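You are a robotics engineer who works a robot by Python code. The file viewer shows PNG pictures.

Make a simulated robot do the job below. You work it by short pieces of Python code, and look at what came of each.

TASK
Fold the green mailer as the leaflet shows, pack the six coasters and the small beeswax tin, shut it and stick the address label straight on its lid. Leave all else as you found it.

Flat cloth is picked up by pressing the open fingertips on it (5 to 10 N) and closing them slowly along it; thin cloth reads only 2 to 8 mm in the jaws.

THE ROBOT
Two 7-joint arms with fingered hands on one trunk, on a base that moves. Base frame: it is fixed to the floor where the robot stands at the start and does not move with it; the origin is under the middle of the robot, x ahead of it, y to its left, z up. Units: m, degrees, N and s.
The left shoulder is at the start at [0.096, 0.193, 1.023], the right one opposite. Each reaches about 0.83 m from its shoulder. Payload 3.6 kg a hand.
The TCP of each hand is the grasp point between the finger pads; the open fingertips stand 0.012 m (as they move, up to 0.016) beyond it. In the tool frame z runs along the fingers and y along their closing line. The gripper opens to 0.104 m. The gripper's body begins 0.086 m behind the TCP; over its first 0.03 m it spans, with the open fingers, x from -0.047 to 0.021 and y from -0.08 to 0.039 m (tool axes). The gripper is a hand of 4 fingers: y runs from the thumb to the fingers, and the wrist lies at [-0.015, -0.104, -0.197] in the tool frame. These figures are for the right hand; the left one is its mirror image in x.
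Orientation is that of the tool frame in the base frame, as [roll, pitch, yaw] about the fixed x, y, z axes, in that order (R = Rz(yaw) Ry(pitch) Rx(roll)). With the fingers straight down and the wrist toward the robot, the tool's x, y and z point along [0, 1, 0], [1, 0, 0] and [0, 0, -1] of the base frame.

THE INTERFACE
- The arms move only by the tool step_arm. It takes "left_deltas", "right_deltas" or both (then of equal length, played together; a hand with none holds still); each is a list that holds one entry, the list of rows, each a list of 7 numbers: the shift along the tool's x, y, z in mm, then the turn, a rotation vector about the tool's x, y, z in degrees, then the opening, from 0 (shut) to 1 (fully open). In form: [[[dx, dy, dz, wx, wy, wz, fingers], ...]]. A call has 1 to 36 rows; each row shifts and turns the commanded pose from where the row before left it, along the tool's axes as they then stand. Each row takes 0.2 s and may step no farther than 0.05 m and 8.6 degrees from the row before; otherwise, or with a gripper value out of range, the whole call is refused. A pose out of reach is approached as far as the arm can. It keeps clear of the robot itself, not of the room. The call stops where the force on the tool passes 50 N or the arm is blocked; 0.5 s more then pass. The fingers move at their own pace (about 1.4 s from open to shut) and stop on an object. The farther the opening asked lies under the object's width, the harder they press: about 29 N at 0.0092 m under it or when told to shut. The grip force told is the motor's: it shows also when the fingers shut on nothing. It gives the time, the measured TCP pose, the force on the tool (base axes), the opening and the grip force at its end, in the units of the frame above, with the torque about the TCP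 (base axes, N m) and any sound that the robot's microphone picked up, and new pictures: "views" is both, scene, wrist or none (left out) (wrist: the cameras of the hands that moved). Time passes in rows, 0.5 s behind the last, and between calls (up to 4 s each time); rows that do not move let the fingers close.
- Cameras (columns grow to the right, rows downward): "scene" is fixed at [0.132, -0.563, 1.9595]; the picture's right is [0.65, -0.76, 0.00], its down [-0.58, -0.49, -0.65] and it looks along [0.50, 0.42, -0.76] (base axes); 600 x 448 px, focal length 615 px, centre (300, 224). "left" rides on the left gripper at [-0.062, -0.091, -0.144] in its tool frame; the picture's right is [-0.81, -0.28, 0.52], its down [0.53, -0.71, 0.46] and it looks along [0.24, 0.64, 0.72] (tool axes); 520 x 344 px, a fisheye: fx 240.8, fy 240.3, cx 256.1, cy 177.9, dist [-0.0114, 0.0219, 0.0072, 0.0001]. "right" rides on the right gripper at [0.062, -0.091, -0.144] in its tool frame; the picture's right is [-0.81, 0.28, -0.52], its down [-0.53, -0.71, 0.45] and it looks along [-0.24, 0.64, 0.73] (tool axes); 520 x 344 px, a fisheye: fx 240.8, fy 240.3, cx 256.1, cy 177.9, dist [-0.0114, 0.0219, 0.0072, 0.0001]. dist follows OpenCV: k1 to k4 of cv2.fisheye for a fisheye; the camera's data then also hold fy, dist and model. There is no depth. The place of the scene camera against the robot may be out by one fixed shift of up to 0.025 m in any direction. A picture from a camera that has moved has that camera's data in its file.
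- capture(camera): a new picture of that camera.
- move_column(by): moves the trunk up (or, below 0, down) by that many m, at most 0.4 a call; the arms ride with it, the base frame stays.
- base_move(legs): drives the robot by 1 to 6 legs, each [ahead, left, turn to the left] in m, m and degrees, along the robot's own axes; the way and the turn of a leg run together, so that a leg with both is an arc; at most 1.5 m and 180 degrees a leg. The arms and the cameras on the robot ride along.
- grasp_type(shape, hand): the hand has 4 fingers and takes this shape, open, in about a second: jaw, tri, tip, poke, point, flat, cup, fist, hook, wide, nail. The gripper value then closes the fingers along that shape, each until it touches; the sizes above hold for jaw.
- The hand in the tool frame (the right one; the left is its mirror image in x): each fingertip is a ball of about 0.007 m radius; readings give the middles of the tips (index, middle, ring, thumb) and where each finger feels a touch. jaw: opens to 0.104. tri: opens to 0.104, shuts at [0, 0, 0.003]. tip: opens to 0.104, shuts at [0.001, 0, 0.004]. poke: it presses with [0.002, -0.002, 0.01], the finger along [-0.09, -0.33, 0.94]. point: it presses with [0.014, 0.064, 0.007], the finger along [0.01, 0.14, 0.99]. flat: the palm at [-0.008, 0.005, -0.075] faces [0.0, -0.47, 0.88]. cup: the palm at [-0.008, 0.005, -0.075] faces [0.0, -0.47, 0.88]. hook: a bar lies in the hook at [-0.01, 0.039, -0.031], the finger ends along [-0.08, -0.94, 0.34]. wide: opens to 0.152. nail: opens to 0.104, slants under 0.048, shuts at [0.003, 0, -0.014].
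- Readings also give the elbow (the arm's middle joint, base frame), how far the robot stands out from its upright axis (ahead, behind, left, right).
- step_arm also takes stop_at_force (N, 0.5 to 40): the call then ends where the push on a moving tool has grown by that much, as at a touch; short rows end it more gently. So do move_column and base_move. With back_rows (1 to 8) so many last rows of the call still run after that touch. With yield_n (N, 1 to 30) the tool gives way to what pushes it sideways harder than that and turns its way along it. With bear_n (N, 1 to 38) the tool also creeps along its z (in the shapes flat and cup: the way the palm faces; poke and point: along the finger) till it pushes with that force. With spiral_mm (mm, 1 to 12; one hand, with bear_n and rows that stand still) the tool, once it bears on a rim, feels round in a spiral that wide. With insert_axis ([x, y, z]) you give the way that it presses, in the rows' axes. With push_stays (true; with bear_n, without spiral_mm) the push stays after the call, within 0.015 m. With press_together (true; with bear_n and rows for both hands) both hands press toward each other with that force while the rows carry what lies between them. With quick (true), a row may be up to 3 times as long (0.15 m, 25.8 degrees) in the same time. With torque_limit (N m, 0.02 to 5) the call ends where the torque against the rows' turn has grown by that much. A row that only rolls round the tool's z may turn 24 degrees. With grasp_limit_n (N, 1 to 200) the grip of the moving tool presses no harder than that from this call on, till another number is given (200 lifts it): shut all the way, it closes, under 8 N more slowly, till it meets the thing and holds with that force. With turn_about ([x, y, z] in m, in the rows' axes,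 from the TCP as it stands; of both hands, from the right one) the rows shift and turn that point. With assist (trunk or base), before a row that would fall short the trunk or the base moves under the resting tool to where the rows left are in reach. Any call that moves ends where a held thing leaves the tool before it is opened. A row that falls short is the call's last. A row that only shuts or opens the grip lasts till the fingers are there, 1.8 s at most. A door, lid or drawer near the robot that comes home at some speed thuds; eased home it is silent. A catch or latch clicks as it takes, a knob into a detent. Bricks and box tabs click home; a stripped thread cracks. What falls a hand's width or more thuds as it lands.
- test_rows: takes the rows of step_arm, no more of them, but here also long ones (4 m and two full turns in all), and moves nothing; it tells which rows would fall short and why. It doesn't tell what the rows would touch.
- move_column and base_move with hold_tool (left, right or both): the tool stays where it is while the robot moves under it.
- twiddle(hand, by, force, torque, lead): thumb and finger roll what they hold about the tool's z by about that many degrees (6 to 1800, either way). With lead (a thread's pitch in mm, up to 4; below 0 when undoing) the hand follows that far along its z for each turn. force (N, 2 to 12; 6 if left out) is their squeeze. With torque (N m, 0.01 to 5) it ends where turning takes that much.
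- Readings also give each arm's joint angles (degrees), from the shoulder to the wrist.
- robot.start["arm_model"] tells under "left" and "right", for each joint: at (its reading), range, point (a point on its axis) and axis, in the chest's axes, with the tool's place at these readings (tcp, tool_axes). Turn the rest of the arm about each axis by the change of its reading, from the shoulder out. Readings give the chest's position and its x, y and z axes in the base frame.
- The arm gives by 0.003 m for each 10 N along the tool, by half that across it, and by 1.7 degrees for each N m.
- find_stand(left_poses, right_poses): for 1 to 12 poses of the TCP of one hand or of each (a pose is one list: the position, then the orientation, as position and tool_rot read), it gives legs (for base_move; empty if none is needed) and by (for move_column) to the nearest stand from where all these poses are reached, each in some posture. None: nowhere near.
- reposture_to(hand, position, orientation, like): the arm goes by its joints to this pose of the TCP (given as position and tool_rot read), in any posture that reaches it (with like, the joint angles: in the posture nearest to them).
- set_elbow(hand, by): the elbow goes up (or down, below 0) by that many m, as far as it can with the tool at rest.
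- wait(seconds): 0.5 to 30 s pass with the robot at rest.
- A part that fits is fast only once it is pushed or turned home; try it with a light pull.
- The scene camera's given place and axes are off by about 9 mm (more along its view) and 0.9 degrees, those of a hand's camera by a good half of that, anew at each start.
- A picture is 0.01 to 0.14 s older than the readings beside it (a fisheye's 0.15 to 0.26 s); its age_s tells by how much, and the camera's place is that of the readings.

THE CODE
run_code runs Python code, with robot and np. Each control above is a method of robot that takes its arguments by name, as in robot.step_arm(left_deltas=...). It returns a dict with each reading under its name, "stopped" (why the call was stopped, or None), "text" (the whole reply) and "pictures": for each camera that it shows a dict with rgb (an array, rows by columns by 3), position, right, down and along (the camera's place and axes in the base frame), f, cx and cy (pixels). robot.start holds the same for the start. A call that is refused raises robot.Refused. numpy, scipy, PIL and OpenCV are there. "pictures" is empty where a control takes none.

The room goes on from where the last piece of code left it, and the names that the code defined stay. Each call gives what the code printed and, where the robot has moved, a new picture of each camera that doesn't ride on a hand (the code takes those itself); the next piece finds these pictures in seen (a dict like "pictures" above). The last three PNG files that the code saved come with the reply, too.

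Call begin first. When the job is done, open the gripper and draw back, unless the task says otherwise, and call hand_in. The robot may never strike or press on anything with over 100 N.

Request:
begin()

```text
The code runs in /workdir/runs/start0.
time: 0.0
left_position: [0.4781, 0.3255, 0.992]
left_tool_rot: [180.0, -0.1, 89.9]
left_wrist_force: [-0.1, -0.1, 0.6]
left_ft_torque: [0.0, 0.02, 0.04]
left_gripper_width: 0.1036
left_finger_force: 0.1
left_shape: jaw
left_fingertips: [[-0.0055, 0.0577, 0.0031], [0.0101, 0.0589, 0.0038], [0.0282, 0.0596, 0.0002], [0.0002, -0.0591, 0.002]]
left_joint angles: [93.2, 58.9, -8.4, 119.2, 69.2, -115.0, 32.2]
left_elbow: [0.2527, 0.4564, 0.9587]
right_position: [0.4917, -0.117, 0.9674]
right_tool_rot: [180.0, 0.0, 89.9]
right_wrist_force: [-0.8, 0.0, 0.1]
right_ft_torque: [0.05, 0.01, -0.02]
right_gripper_width: 0.1035
right_finger_force: 0.1
right_shape: jaw
right_fingertips: [[0.0053, 0.0576, 0.0024], [-0.0111, 0.0589, 0.0044], [-0.028, 0.0588, -0.0003], [-0.0005, -0.0596, 0.0018]]
right_joint angles: [117.7, 38.4, -48.6, 125.0, 64.4, -115.2, 67.8]
right_elbow: [0.3542, -0.3681, 1.0016]
trunk travel left (down, up): [-0.25, 0.286]
robot x, y, heading: [-0.0005, 0.001, 0.1]
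stands out: [0.568, 0.292, 0.536, 0.444]
chest position: [0.0803, 0.0004, 1.0345]
chest axes: [[0.8012, 0.0, -0.5984], [0.0, 1.0, 0.0], [0.5984, 0.0, 0.8012]]
at 0 s; pictures: scene
```

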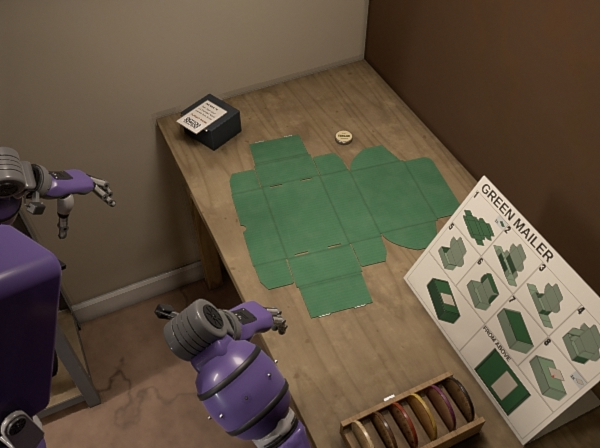

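```python
from PIL import Image
import numpy as np, cv2
print(robot.start.keys())
print(robot.start['arm_model'])
def save(p, name, s=2):
    im=Image.fromarray(p['rgb']); im=im.resize((im.width*s,im.height*s),Image.LANCZOS); im.save(name)
for c in ['scene','left','right']:
    r=robot.capture(camera=c)
    p=r['pictures'][c]
    print(c,{k:v for k,v in p.items() if k!='rgb'})
    save(p,c+'.png',3 if c=='scene' else 2)
```

```text
dict_keys(['stopped', 'text', 'time', 'left_position', 'left_tool_rot', 'left_wrist_force', 'left_ft_torque', 'left_gripper_width', 'left_finger_force', 'left_shape', 'left_fingertips', 'left_joint angles', 'left_elbow', 'right_position', 'right_tool_rot', 'right_wrist_force', 'right_ft_torque', 'right_gripper_width', 'right_finger_force', 'right_shape', 'right_fingertips', 'right_joint angles', 'right_elbow', 'trunk travel left (down, up)', 'robot x, y, heading', 'stands out', 'chest position', 'chest axes', 'pictures', 'arm_model'])
{'left': {'at': [93.21, 58.88, -8.38, 119.21, 69.2, -115.02, 32.25], 'range': [[-66.0, 170.0], [-23.0, 147.0], [-147.0, 147.0], [2.0, 144.0], [-164.0, 164.0], [-115.0, 115.0], [-172.0, 172.0]], 'point': [[0.02, 0.1246, 0.0], [0.02, 0.1926, 0.0], [0.0683, 0.2727, 0.0027], [0.183, 0.4575, 0.038], [0.1795, 0.4337, 0.1317], [0.142, 0.339, 0.2989], [0.1948, 0.339, 0.2835]], 'axis': [[0.0, -1.0, 0.0], [-0.056, 0.0, 0.9984], [-0.516, -0.8561, -0.029], [0.8538, -0.5113, -0.098], [0.1915, 0.4835, -0.8542], [-0.1494, -0.8458, -0.5122], [-0.96, 0.0, 0.2799]], 'slides': [False, False, False, False, False, False, False], 'tcp': [0.3437, 0.324, 0.2034], 'tool_axes': [[0.0, 1.0, 0.0], [0.8013, 0.0, 0.5982], [0.5982, 0.0, -0.8013]]}, 'right': {'at': [117.69, 38.38, -48.62, 124.99, 64.39, -115.17, 67.78], 'range': [[-66.0, 170.0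], [-23.0, 147.0], [-147.0, 147.0], [2.0, 144.0], [-164.0, 164.0], [-115.0, 115.0], [-172.0, 172.0]], 'point': [[0.02, -0.1246, 0.0], [0.02, -0.1926, 0.0], [0.085, -0.2507, 0.0341], [0.2396, -0.3692, 0.137], [0.2293, -0.2969, 0.2004], [0.1682, -0.1328, 0.2882], [0.221, -0.1329, 0.2727]], 'axis': [[0.0, -1.0, 0.0], [0.4647, 0.0, -0.8855], [0.6941, -0.6209, 0.3643], [-0.7121, -0.5182, 0.4737], [-0.3118, 0.8379, 0.448], [0.2595, -0.3785, 0.8885], [0.9598, -0.0004, -0.2805]], 'slides': [False, False, False, False, False, False, False], 'tcp': [0.3698, -0.1179, 0.1925], 'tool_axes': [[0.0005, 1.0, 0.0002], [0.8017, -0.0005, 0.5977], [0.5977, -0.0001, -0.8017]]}}
scene {'position': array([ 0.132 , -0.563 ,  1.9595]), 'right': array([ 0.6501, -0.7598,  0.    ]), 'down': array([-0.5755, -0.4924, -0.653 ]), 'along': array([ 0.4962,  0.4245, -0.7573]), 'f': 615.4, 'cx': 300.0, 'cy': 224.0, 'age_s': 0.036}
left {'position': array([0.3867, 0.2605, 1.1363]), 'right': array([-0.275 , -0.8114, -0.5157]), 'down': array([-0.714 ,  0.5316, -0.4558]), 'along': array([ 0.644 ,  0.2429, -0.7254]), 'f': 240.8, 'cx': 256.1, 'cy': 177.9, 'fy': 240.3, 'dist': array([-0.0114,  0.0219,  0.0072,  0.0001]), 'model': 'fisheye', 'age_s': 0.219}
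right {'position': array([ 0.4011, -0.0579,  1.1091]), 'right': array([ 0.2754, -0.8104,  0.517 ]), 'down': array([-0.7134, -0.5328, -0.4552]), 'along': array([ 0.6445, -0.2435, -0.7249]), 'f': 240.8, 'cx': 256.1, 'cy': 177.9, 'fy': 240.3, 'dist': array([-0.0114,  0.0219,  0.0072,  0.0001]), 'model': 'fisheye', 'age_s': 0.219}
at 0 s; pictures: scene.png, left.png, right.png
```

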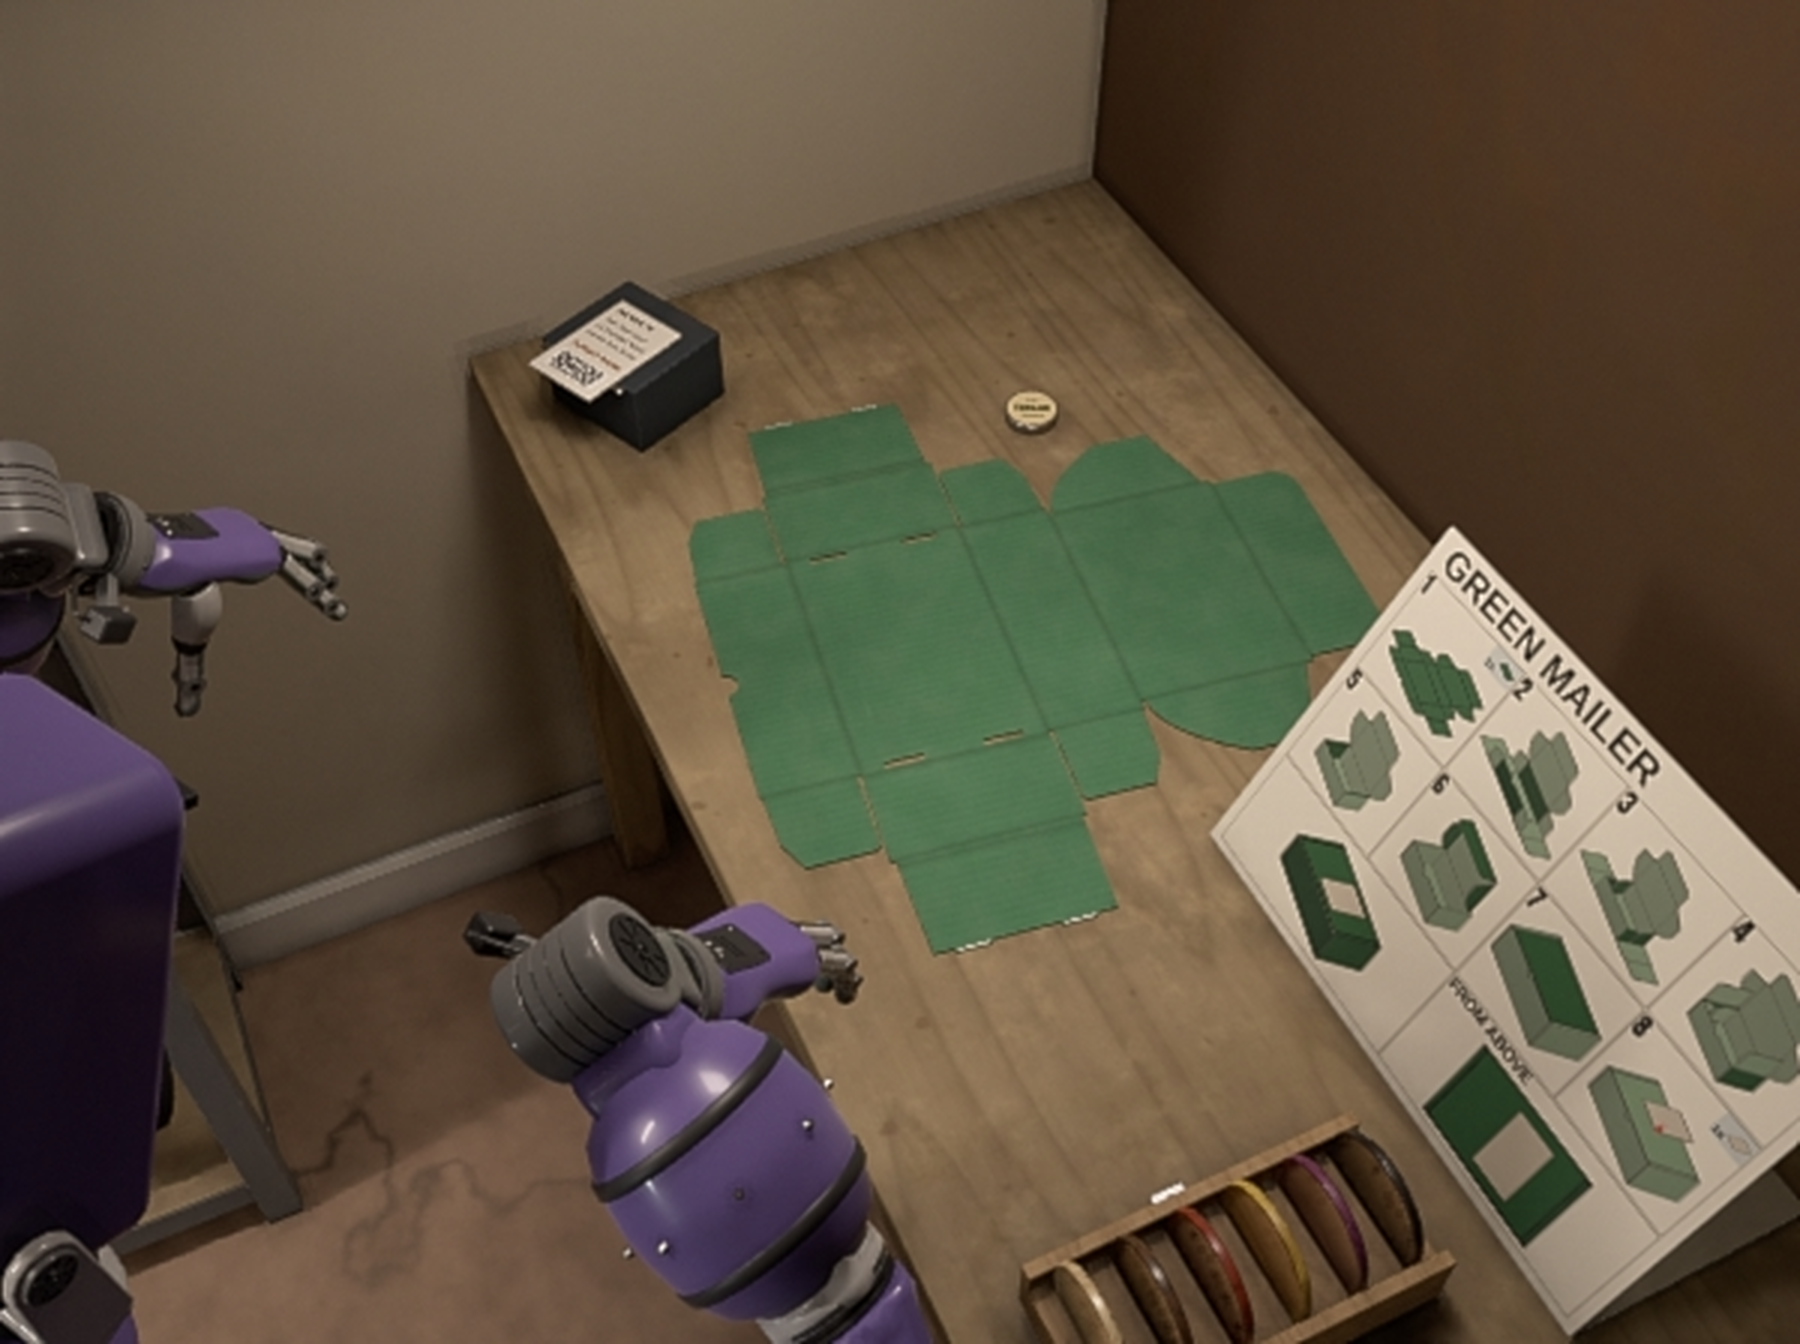

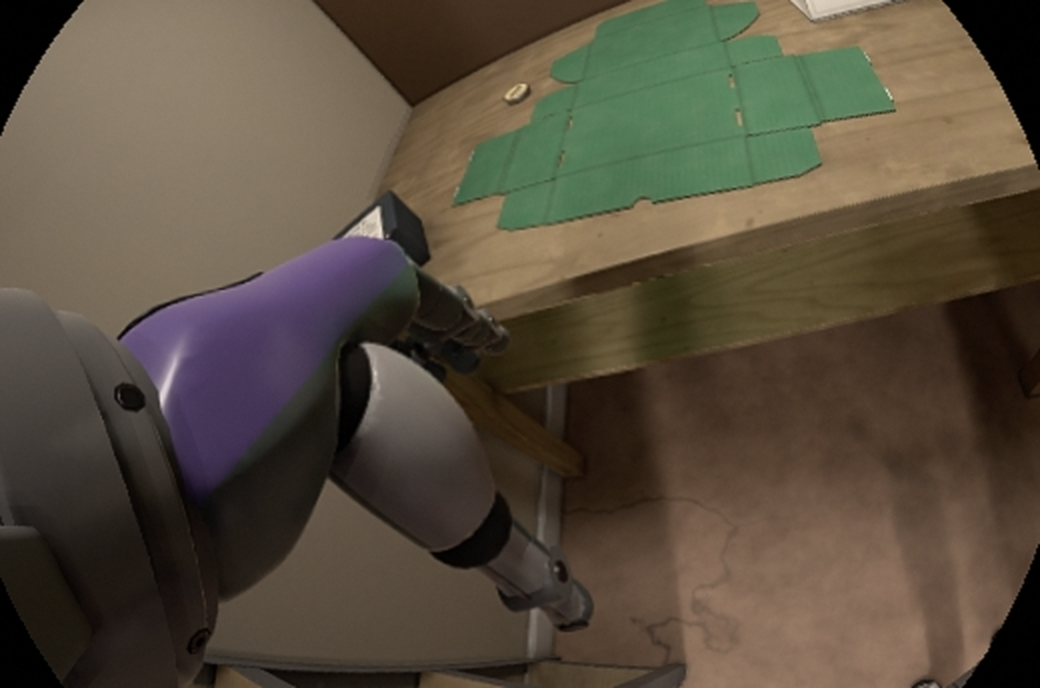

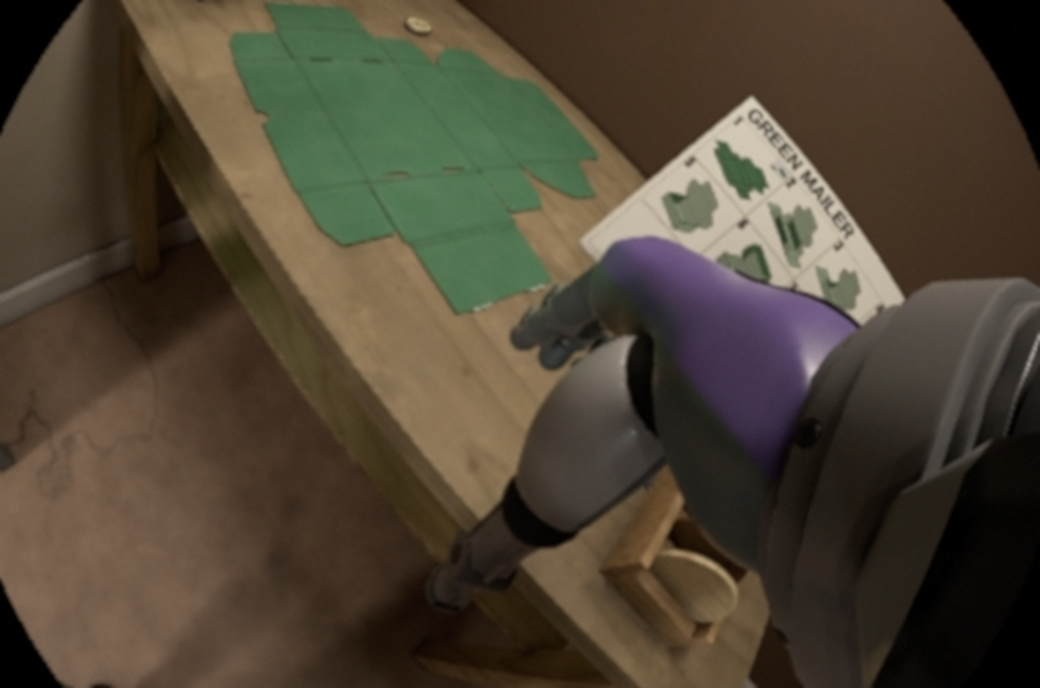

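```python
from scipy.spatial.transform import Rotation as Rot
def ray(p,u,v):
    x=(u-p['cx'])/p['f']; y=(v-p['cy'])/p.get('fy',p['f'])
    if p.get('model')=='fisheye':
        td=np.hypot(x,y); th=td; k=p['dist']
        for _ in range(20):
            f=th*(1+k[0]*th**2+k[1]*th**4+k[2]*th**6+k[3]*th**8)-td
            df=1+3*k[0]*th**2+5*k[1]*th**4+7*k[2]*th**6+9*k[3]*th**8
            th-=f/df
        s=np.sin(th)/max(td,1e-9)
        d=x*s*p['right']+y*s*p['down']+np.cos(th)*p['along']
    else:
        d=x*p['right']+y*p['down']+p['along']
    return np.array(p['position']),d/np.linalg.norm(d)
def proj(p,P):
    P=np.asarray(P,float); d=P-p['position']
    x=d@p['right'];y=d@p['down'];z=d@p['along']
    if p.get('model')=='fisheye':
        r=np.hypot(x,y); th=np.arctan2(r,z);k=p['dist']
        td=th*(1+k[0]*th**2+k[1]*th**4+k[2]*th**6+k[3]*th**8)
        s=td/np.maximum(r,1e-9)
        return np.stack([p['cx']+p['f']*x*s,p['cy']+p['fy']*y*s],-1)
    return np.stack([p['cx']+p['f']*x/z,p['cy']+p['f']*y/z],-1)
def onz(p,u,v,z):
    o,d=ray(p,u,v); return o+d*(z-o[2])/d[2]
def tri(obs):
    A=np.zeros((3,3));b=np.zeros(3);rs=[]
    for p,u,v in obs:
        o,d=ray(p,u,v);M=np.eye(3)-np.outer(d,d);A+=M;b+=M@o;rs.append((o,M))
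    X=np.linalg.solve(A,b)
    return X,[np.linalg.norm(M@(X-o)) for o,M in rs]
def cap(c,n=1):
    ps=[robot.capture(camera=c)['pictures'][c] for _ in range(n)]
    p=dict(ps[-1]); p['rgb']=np.mean([q['rgb'] for q in ps],0).round().astype(np.uint8); return p
np.set_printoptions(precision=4,suppress=True,linewidth=150)
S0=cap('scene',8);L0=cap('left',4);R0=cap('right',4)
def s3(u,v): return (S0,(u+.5)/3-.5,(v+.5)/3-.5)
def h2(p,u,v): return (p,(u+.5)/2-.5,(v+.5)/2-.5)
print(tri([s3(935,954),h2(L0,895,111),h2(R0,458,314)]))
print(tri([s3(1117,907),h2(L0,862,46),h2(R0,553,285)]))
print(tri([s3(751,433),h2(L0,453,205),h2(R0,268,5)]))
print(tri([s3(735,686),h2(L0,642,199),h2(R0,268,117)]))
print(tri([s3(1031,409),h2(L0,517,92),h2(R0,418,24)]))
print(tri([s3(1451,527),h2(R0,751,97)]))
print(tri([s3(1212,833),h2(R0,581,241)]))
# leaflet rectification
src=np.float32([[1451,527],[1212,833],[1567,1335],[1950,1030]])/3
H=cv2.getPerspectiveTransform(src,np.float32([[0,0],[0,1100],[1500,1100],[1500,0]]))
Image.fromarray(cv2.warpPerspective(S0['rgb'],H,(1500,1100),flags=cv2.INTER_CUBIC)).save('leaf.png')
```

```text
(array([ 0.6918, -0.1076,  0.7955]), [np.float64(0.010524200287740102), np.float64(0.00835381489987897), np.float64(0.006969840199873664)])
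(array([ 0.8098, -0.1864,  0.795 ]), [np.float64(0.012359741390446507), np.float64(0.010237468681317337), np.float64(0.01025672443560498)])
(array([1.0284, 0.3911, 0.7803]), [np.float64(0.010979371630296216), np.float64(0.009023611946195371), np.float64(0.010012781651915706)])
(array([0.7853, 0.1807, 0.7915]), [np.float64(0.010495068696693262), np.float64(0.006211961673361071), np.float64(0.00713498919045166)])
(array([1.2092, 0.2028, 0.7971]), [np.float64(0.011640682954893665), np.float64(0.012484422452943612), np.float64(0.012928243176740782)])
(array([ 1.0776, -0.2588,  1.0514]), [np.float64(0.0009445445467817832), np.float64(0.0009445445467816732)])
(array([ 0.9349, -0.1978,  0.779 ]), [np.float64(0.0036729625298454398), np.float64(0.0036729625298455334)])
at 0 s; pictures: leaf.png
```

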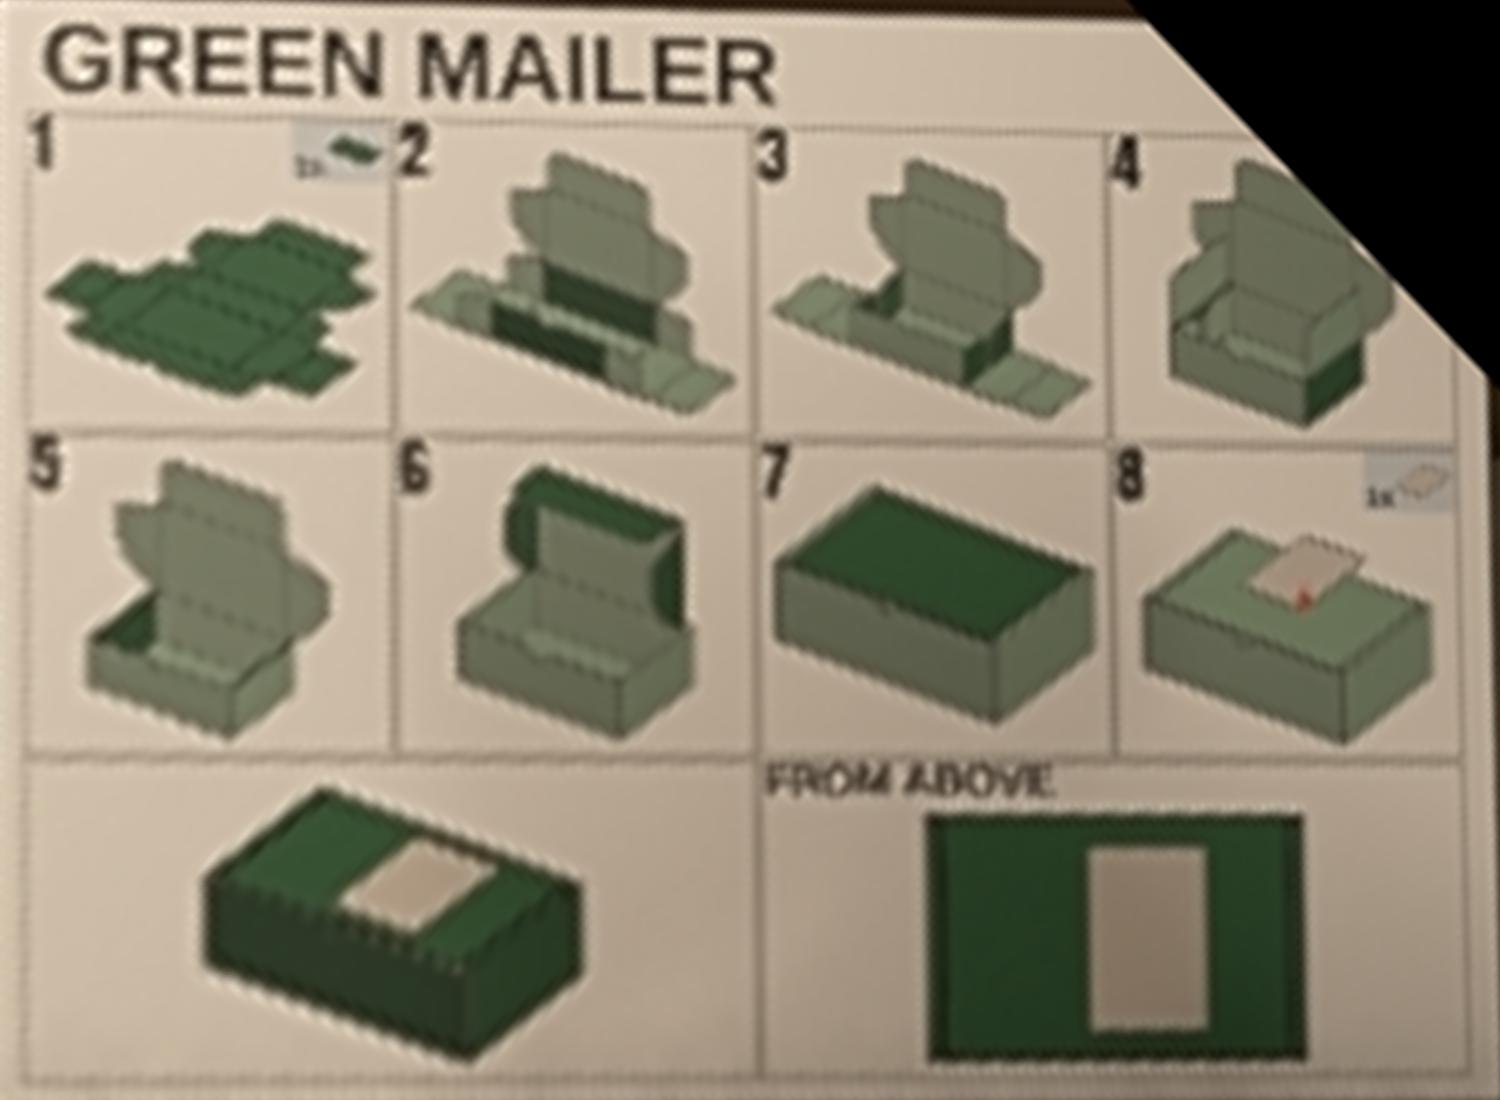

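```python
from PIL import ImageDraw
def ortho(p,z,x0,x1,y0,y1,res=0.001,grid=0.05,name=None):
    xs=np.arange(x1,x0,-res);ys=np.arange(y1,y0,-res)
    Y,X=np.meshgrid(ys,xs);P=np.stack([X,Y,np.full_like(X,z)],-1)
    uv=proj(p,P).astype(np.float32)
    im=Image.fromarray(cv2.remap(p['rgb'],uv[...,0],uv[...,1],cv2.INTER_CUBIC))
    d=ImageDraw.Draw(im,'RGBA')
    if grid:
        for x in np.arange(np.ceil(x0/grid)*grid,x1,grid):
            r=(x1-x)/res;d.line([(0,r),(im.width,r)],fill=(255,255,255,50));d.text((2,r),'%.2f'%x,fill=(255,255,0,255))
        for y in np.arange(np.ceil(y0/grid)*grid,y1,grid):
            c=(y1-y)/res;d.line([(c,0),(c,im.height)],fill=(255,255,255,50));d.text((c+2,2),'%.2f'%y,fill=(255,255,0,255))
    if name: im.save(name)
    return im
ortho(S0,0.79,0.35,1.5,-0.75,0.8,0.001,name='o.png');
ortho(L0,0.79,0.35,1.5,-0.75,0.8,0.001,name='o2.png');
```

```text
at 0 s; pictures: o.png, o2.png
```

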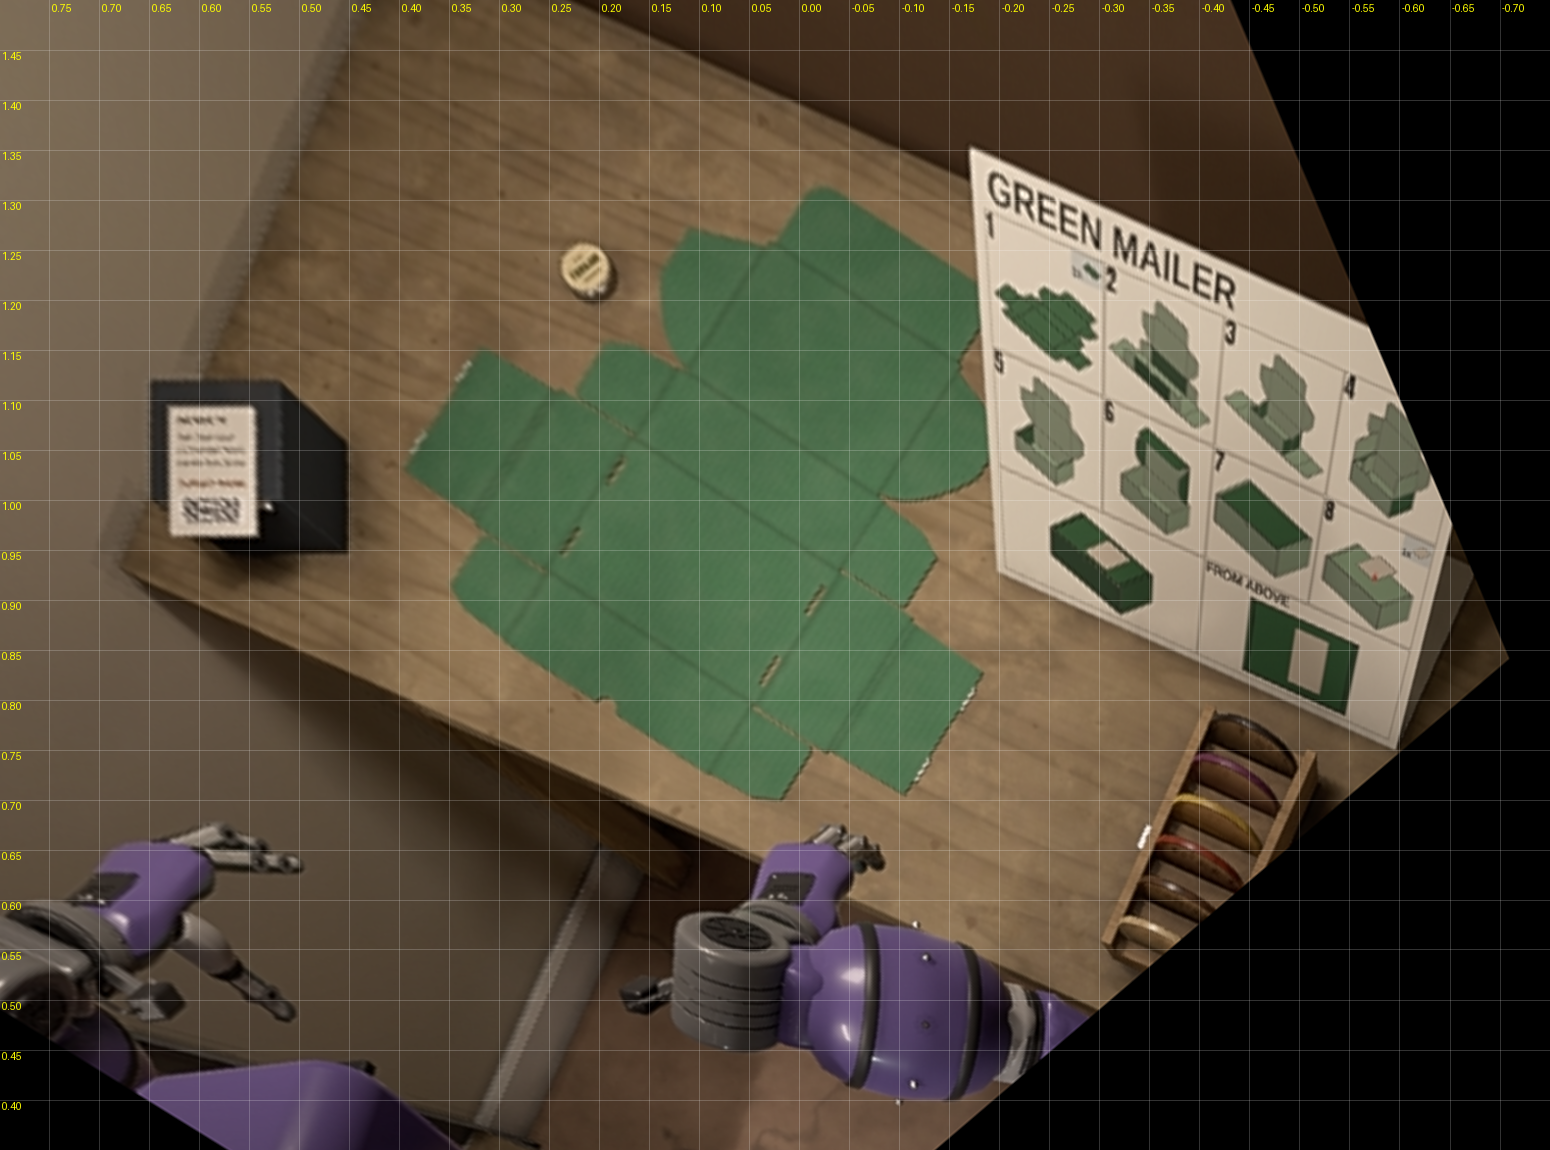

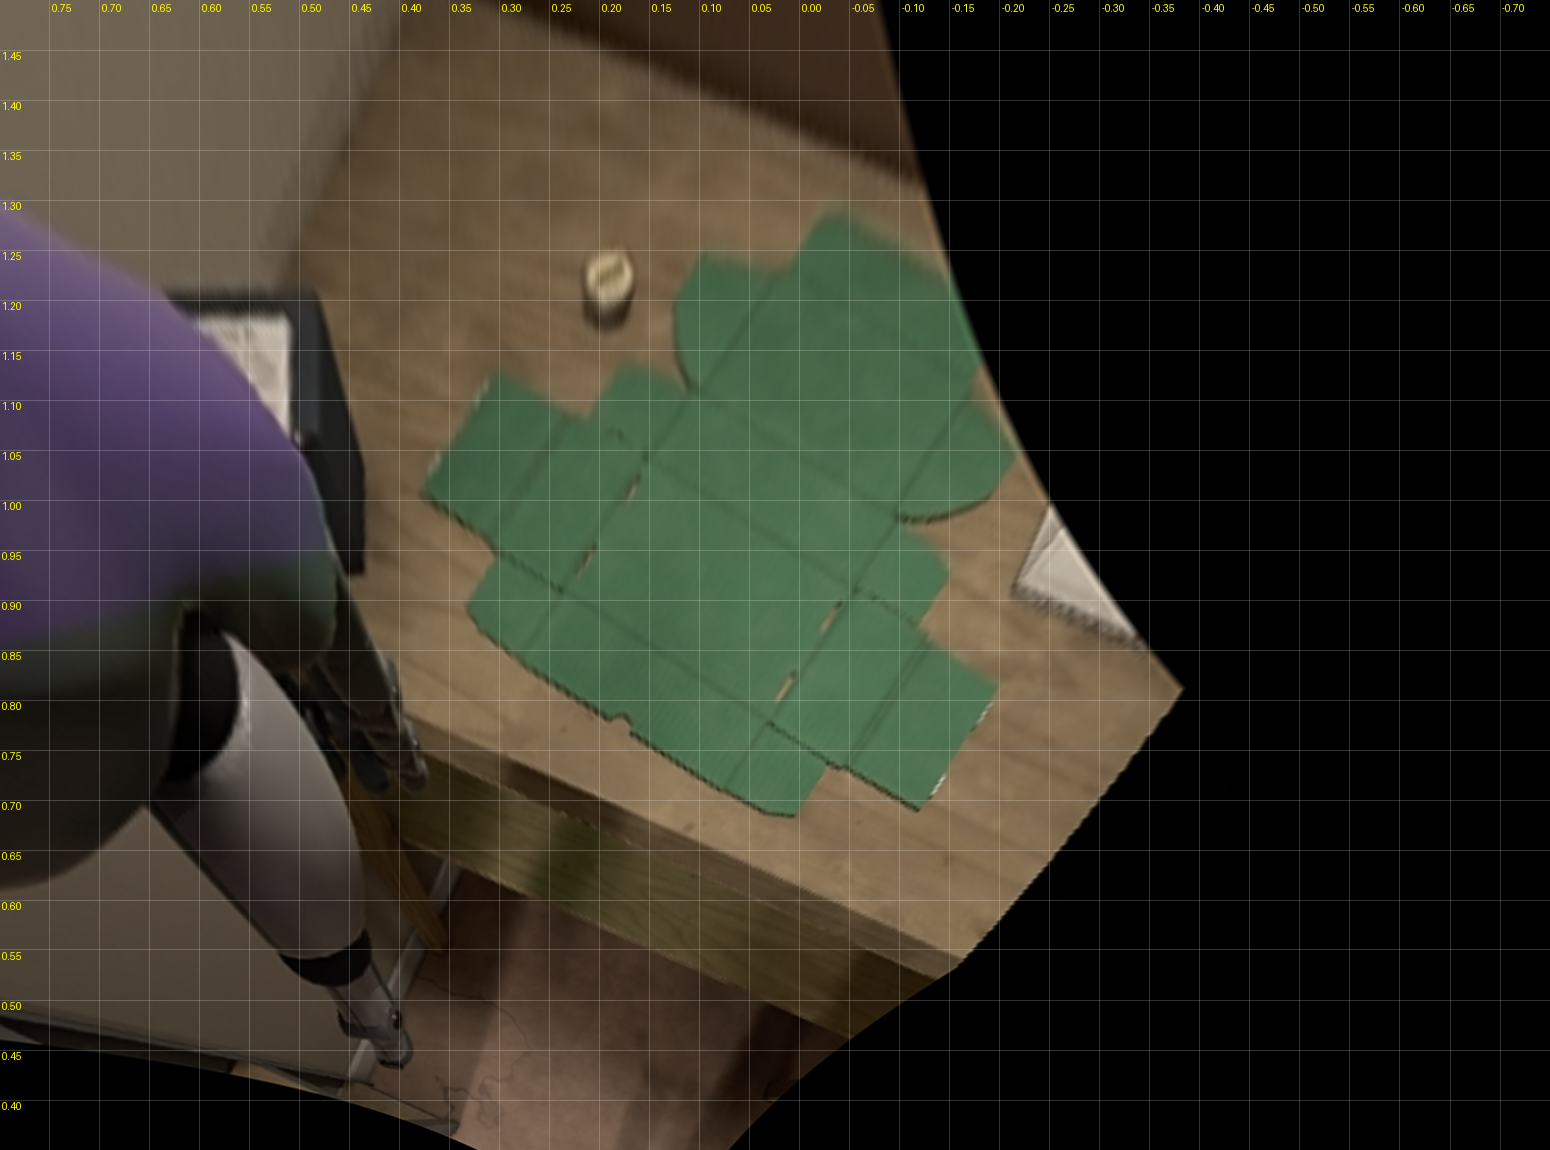

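```python
def o3(u,v,z): return onz(*s3(u,v),z)
for n,(u,v) in dict(cartleg=(300,1212),cartleg2=(270,1222),cart_back=(240,990),skirt1=(215,960),skirt2=(610,830),tleg=(635,868),tleg2=(668,855)).items():
    print(n,o3(u,v,0))
for n,(u,v) in dict(cartleg=(683,665),tleg=(575,475),tlegR=(1030,395),wheel=(925,685)).items():
    print(n,onz(*h2(L0,u,v),0))
print(onz(*h2(R0,412,660),0),onz(*h2(R0,148,278),0))
r=robot.move_column(by=0.2)
print(r['text'])
for c in ['left','right']: save(cap(c),c+'.png')
```

```text
cartleg [0.3729 0.5286 0.    ]
cartleg2 [0.3439 0.5445 0.    ]
cart_back [ 0.503   0.8163 -0.    ]
skirt1 [0.5089 0.8751 0.    ]
skirt2 [0.9632 0.6481 0.    ]
tleg [0.9425 0.58   0.    ]
tleg2 [0.9844 0.5623 0.    ]
cartleg [0.3541 0.5296 0.    ]
tleg [0.9192 0.5977 0.    ]
tlegR [ 0.4342 -0.4839  0.    ]
wheel [0.0666 0.0844 0.    ]
[ 0.4427 -0.4681  0.    ] [0.9223 0.5715 0.    ]
time: 3.0
left_position: [0.4782, 0.3223, 1.1899]
left_tool_rot: [-179.8, 0.0, 89.9]
left_wrist_force: [-0.2, -0.2, 0.7]
left_ft_torque: [0.03, 0.04, -0.03]
left_gripper_width: 0.1036
left_finger_force: 0.1
left_shape: jaw
left_fingertips: [[-0.0055, 0.0577, 0.0031], [0.0101, 0.0589, 0.0038], [0.0282, 0.0596, 0.0002], [0.0002, -0.0591, 0.002]]
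left_joint angles: [85.7, 57.0, -17.4, 111.5, 65.6, -110.9, 29.4]
left_elbow: [0.2278, 0.4469, 1.1665]
right_position: [0.4924, -0.1177, 1.1656]
right_tool_rot: [-179.8, 0.4, 90.0]
right_wrist_force: [0.3, -0.5, -0.5]
right_ft_torque: [-0.02, 0.01, 0.0]
right_gripper_width: 0.1035
right_finger_force: 0.0
right_shape: jaw
right_fingertips: [[0.0053, 0.0576, 0.0024], [-0.0111, 0.0589, 0.0044], [-0.028, 0.0588, -0.0003], [-0.0005, -0.0596, 0.0018]]
right_joint angles: [100.7, 34.0, -45.4, 116.8, 57.1, -115.1, 59.1]
right_elbow: [0.326, -0.35, 1.1822]
trunk travel left (down, up): [-0.45, 0.086]
robot x, y, heading: [-0.0005, 0.001, 0.1]
stands out: [0.568, 0.26, 0.527, 0.425]
chest position: [0.0396, 0.001, 1.2281]
chest axes: [[0.9196, 0.0, -0.393], [0.0, 1.0, 0.0], [0.393, 0.0, 0.9196]]
at 3 s; pictures: scene, left.png, right.png
```

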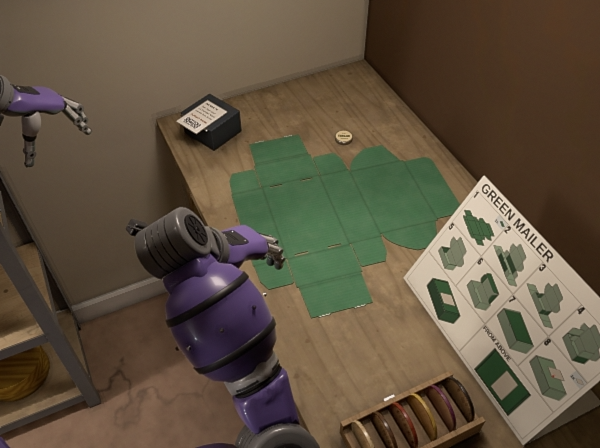

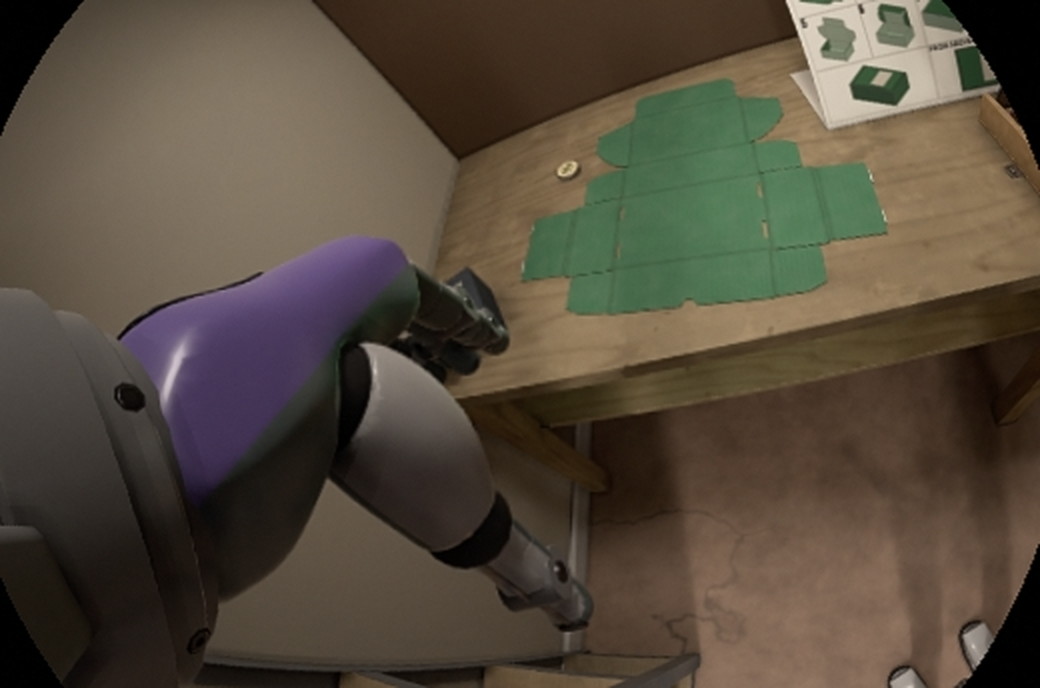

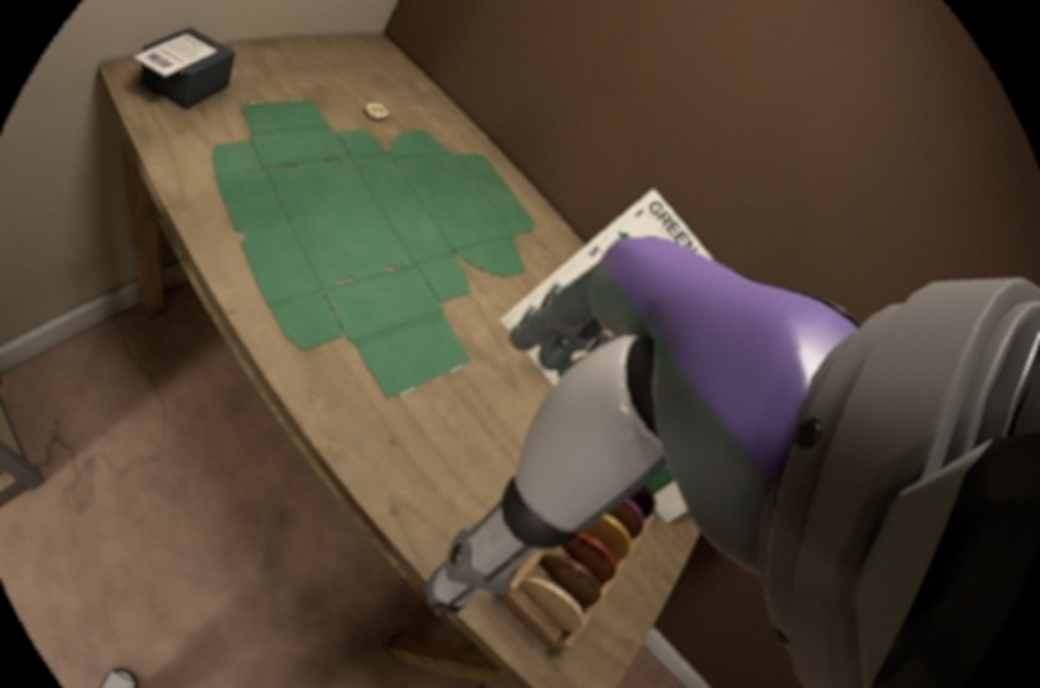

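```python
L1=cap('left',3);R1=cap('right',3)
r=robot.base_move(legs=[[0,0,-24.5],[0.22,0,0]])
print(r['text'])
L2=cap('left',3);R2=cap('right',3)
save(L2,'left.png');save(R2,'right.png')
```

```text
time: 6.3
left_position: [0.7687, 0.012, 1.1919]
left_tool_rot: [-179.9, 0.0, 66.0]
left_wrist_force: [0.0, -0.1, 0.0]
left_ft_torque: [0.0, -0.01, 0.01]
left_gripper_width: 0.1036
left_finger_force: 0.1
left_shape: jaw
left_fingertips: [[-0.0055, 0.0577, 0.0031], [0.0101, 0.0589, 0.0038], [0.0282, 0.0596, 0.0002], [0.0002, -0.0591, 0.002]]
left_joint angles: [85.9, 57.0, -17.4, 111.5, 65.6, -110.9, 29.4]
left_elbow: [0.5916, 0.2297, 1.1673]
right_position: [0.6032, -0.3976, 1.1672]
right_tool_rot: [-179.9, 0.3, 66.0]
right_wrist_force: [0.1, -0.2, -0.1]
right_ft_torque: [-0.01, 0.05, -0.01]
right_gripper_width: 0.1036
right_finger_force: 0.1
right_shape: jaw
right_fingertips: [[0.0053, 0.0576, 0.0024], [-0.0111, 0.0589, 0.0044], [-0.028, 0.0588, -0.0003], [-0.0005, -0.0596, 0.0018]]
right_joint angles: [100.8, 34.0, -45.4, 116.8, 57.1, -115.2, 59.1]
right_elbow: [0.3578, -0.5433, 1.1811]
trunk travel left (down, up): [-0.451, 0.086]
robot x, y, heading: [0.2015, -0.0857, -23.9]
stands out: [0.568, 0.26, 0.527, 0.425]
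chest position: [0.238, -0.1053, 1.2292]
chest axes: [[0.8397, -0.3744, -0.3934], [0.4072, 0.9133, 0.0], [0.3593, -0.1602, 0.9194]]
at 6 s; pictures: scene, left.png, right.png
```

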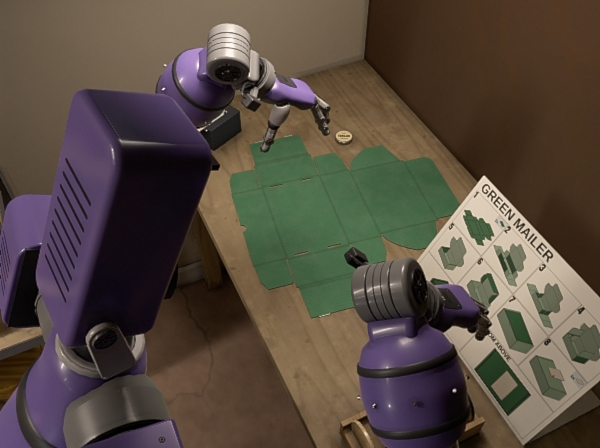

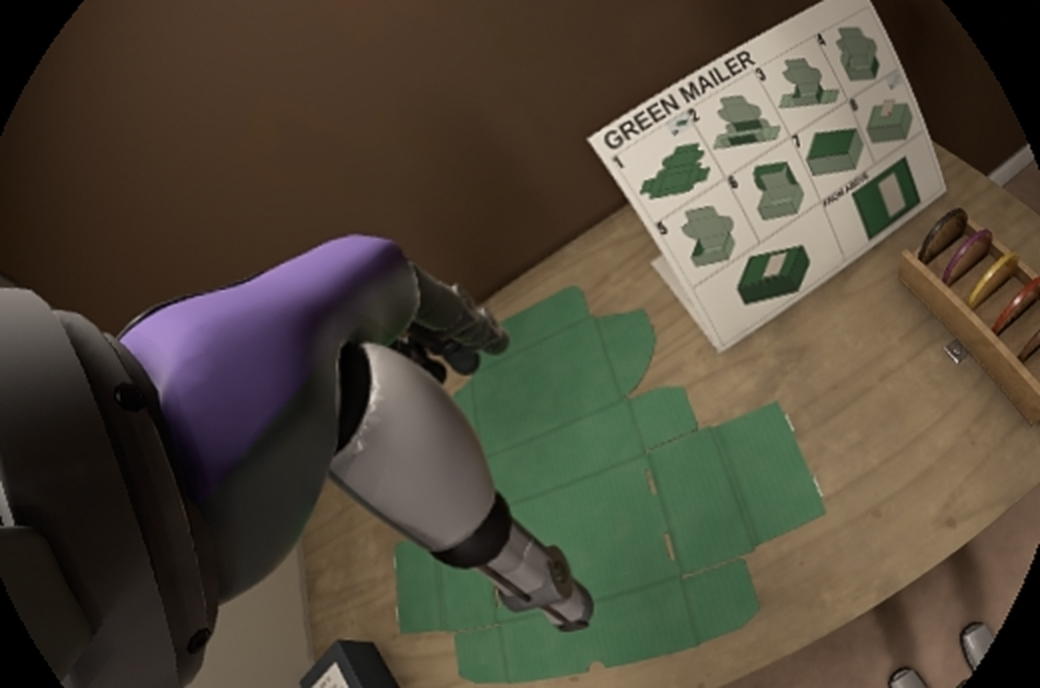

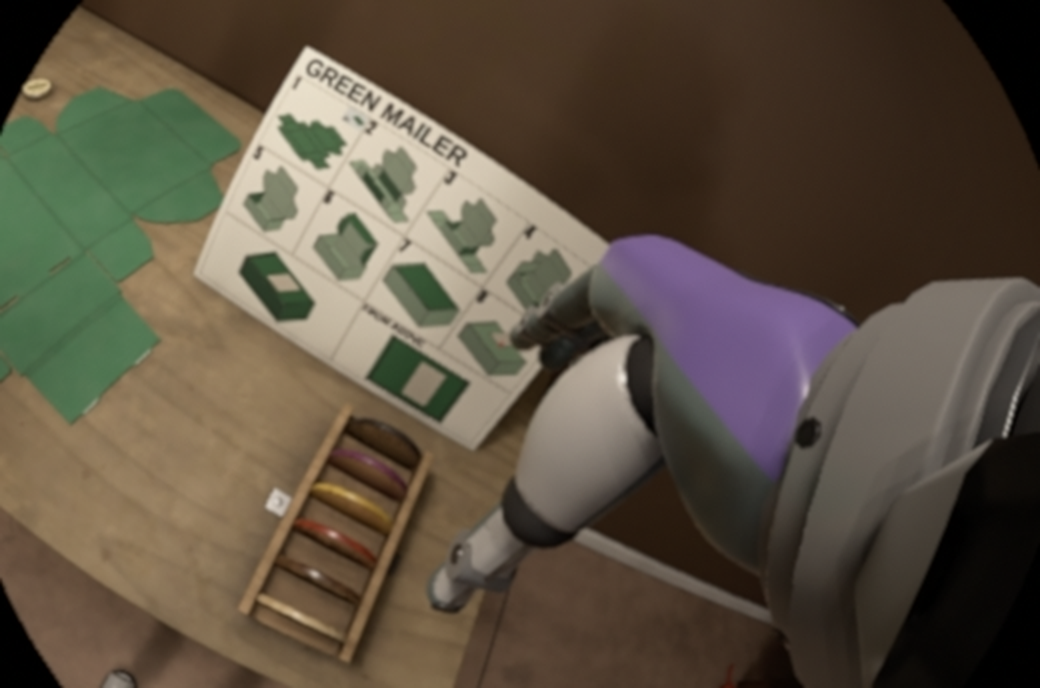

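```python
TH=np.radians(-24.5)
RT=Rot.from_euler('z',TH).as_matrix()   # T->base
def toT(p):
    q=dict(p)
    for k in ['position','right','down','along']: q[k]=RT.T@np.array(p[k])
    return q
S0t,L0t,R0t,L1t,R1t,L2t,R2t=[toT(p) for p in (S0,L0,R0,L1,R1,L2,R2)]
ims=[ortho(p,0.79,0.45,1.4,-0.45,1.1,0.002,grid=0.1) for p in (S0t,L1t,R1t,L2t,R2t,L0t)]
def tile(ims,nc,name):
    w=max(i.width for i in ims);h=max(i.height for i in ims);nr=(len(ims)+nc-1)//nc
    o=Image.new('RGB',(w*nc,h*nr))
    for k,i in enumerate(ims): o.paste(i,((k%nc)*w,(k//nc)*h))
    o.save(name);return o
tile(ims,2,'o.png');
```

```text
at 6 s; pictures: o.png
```

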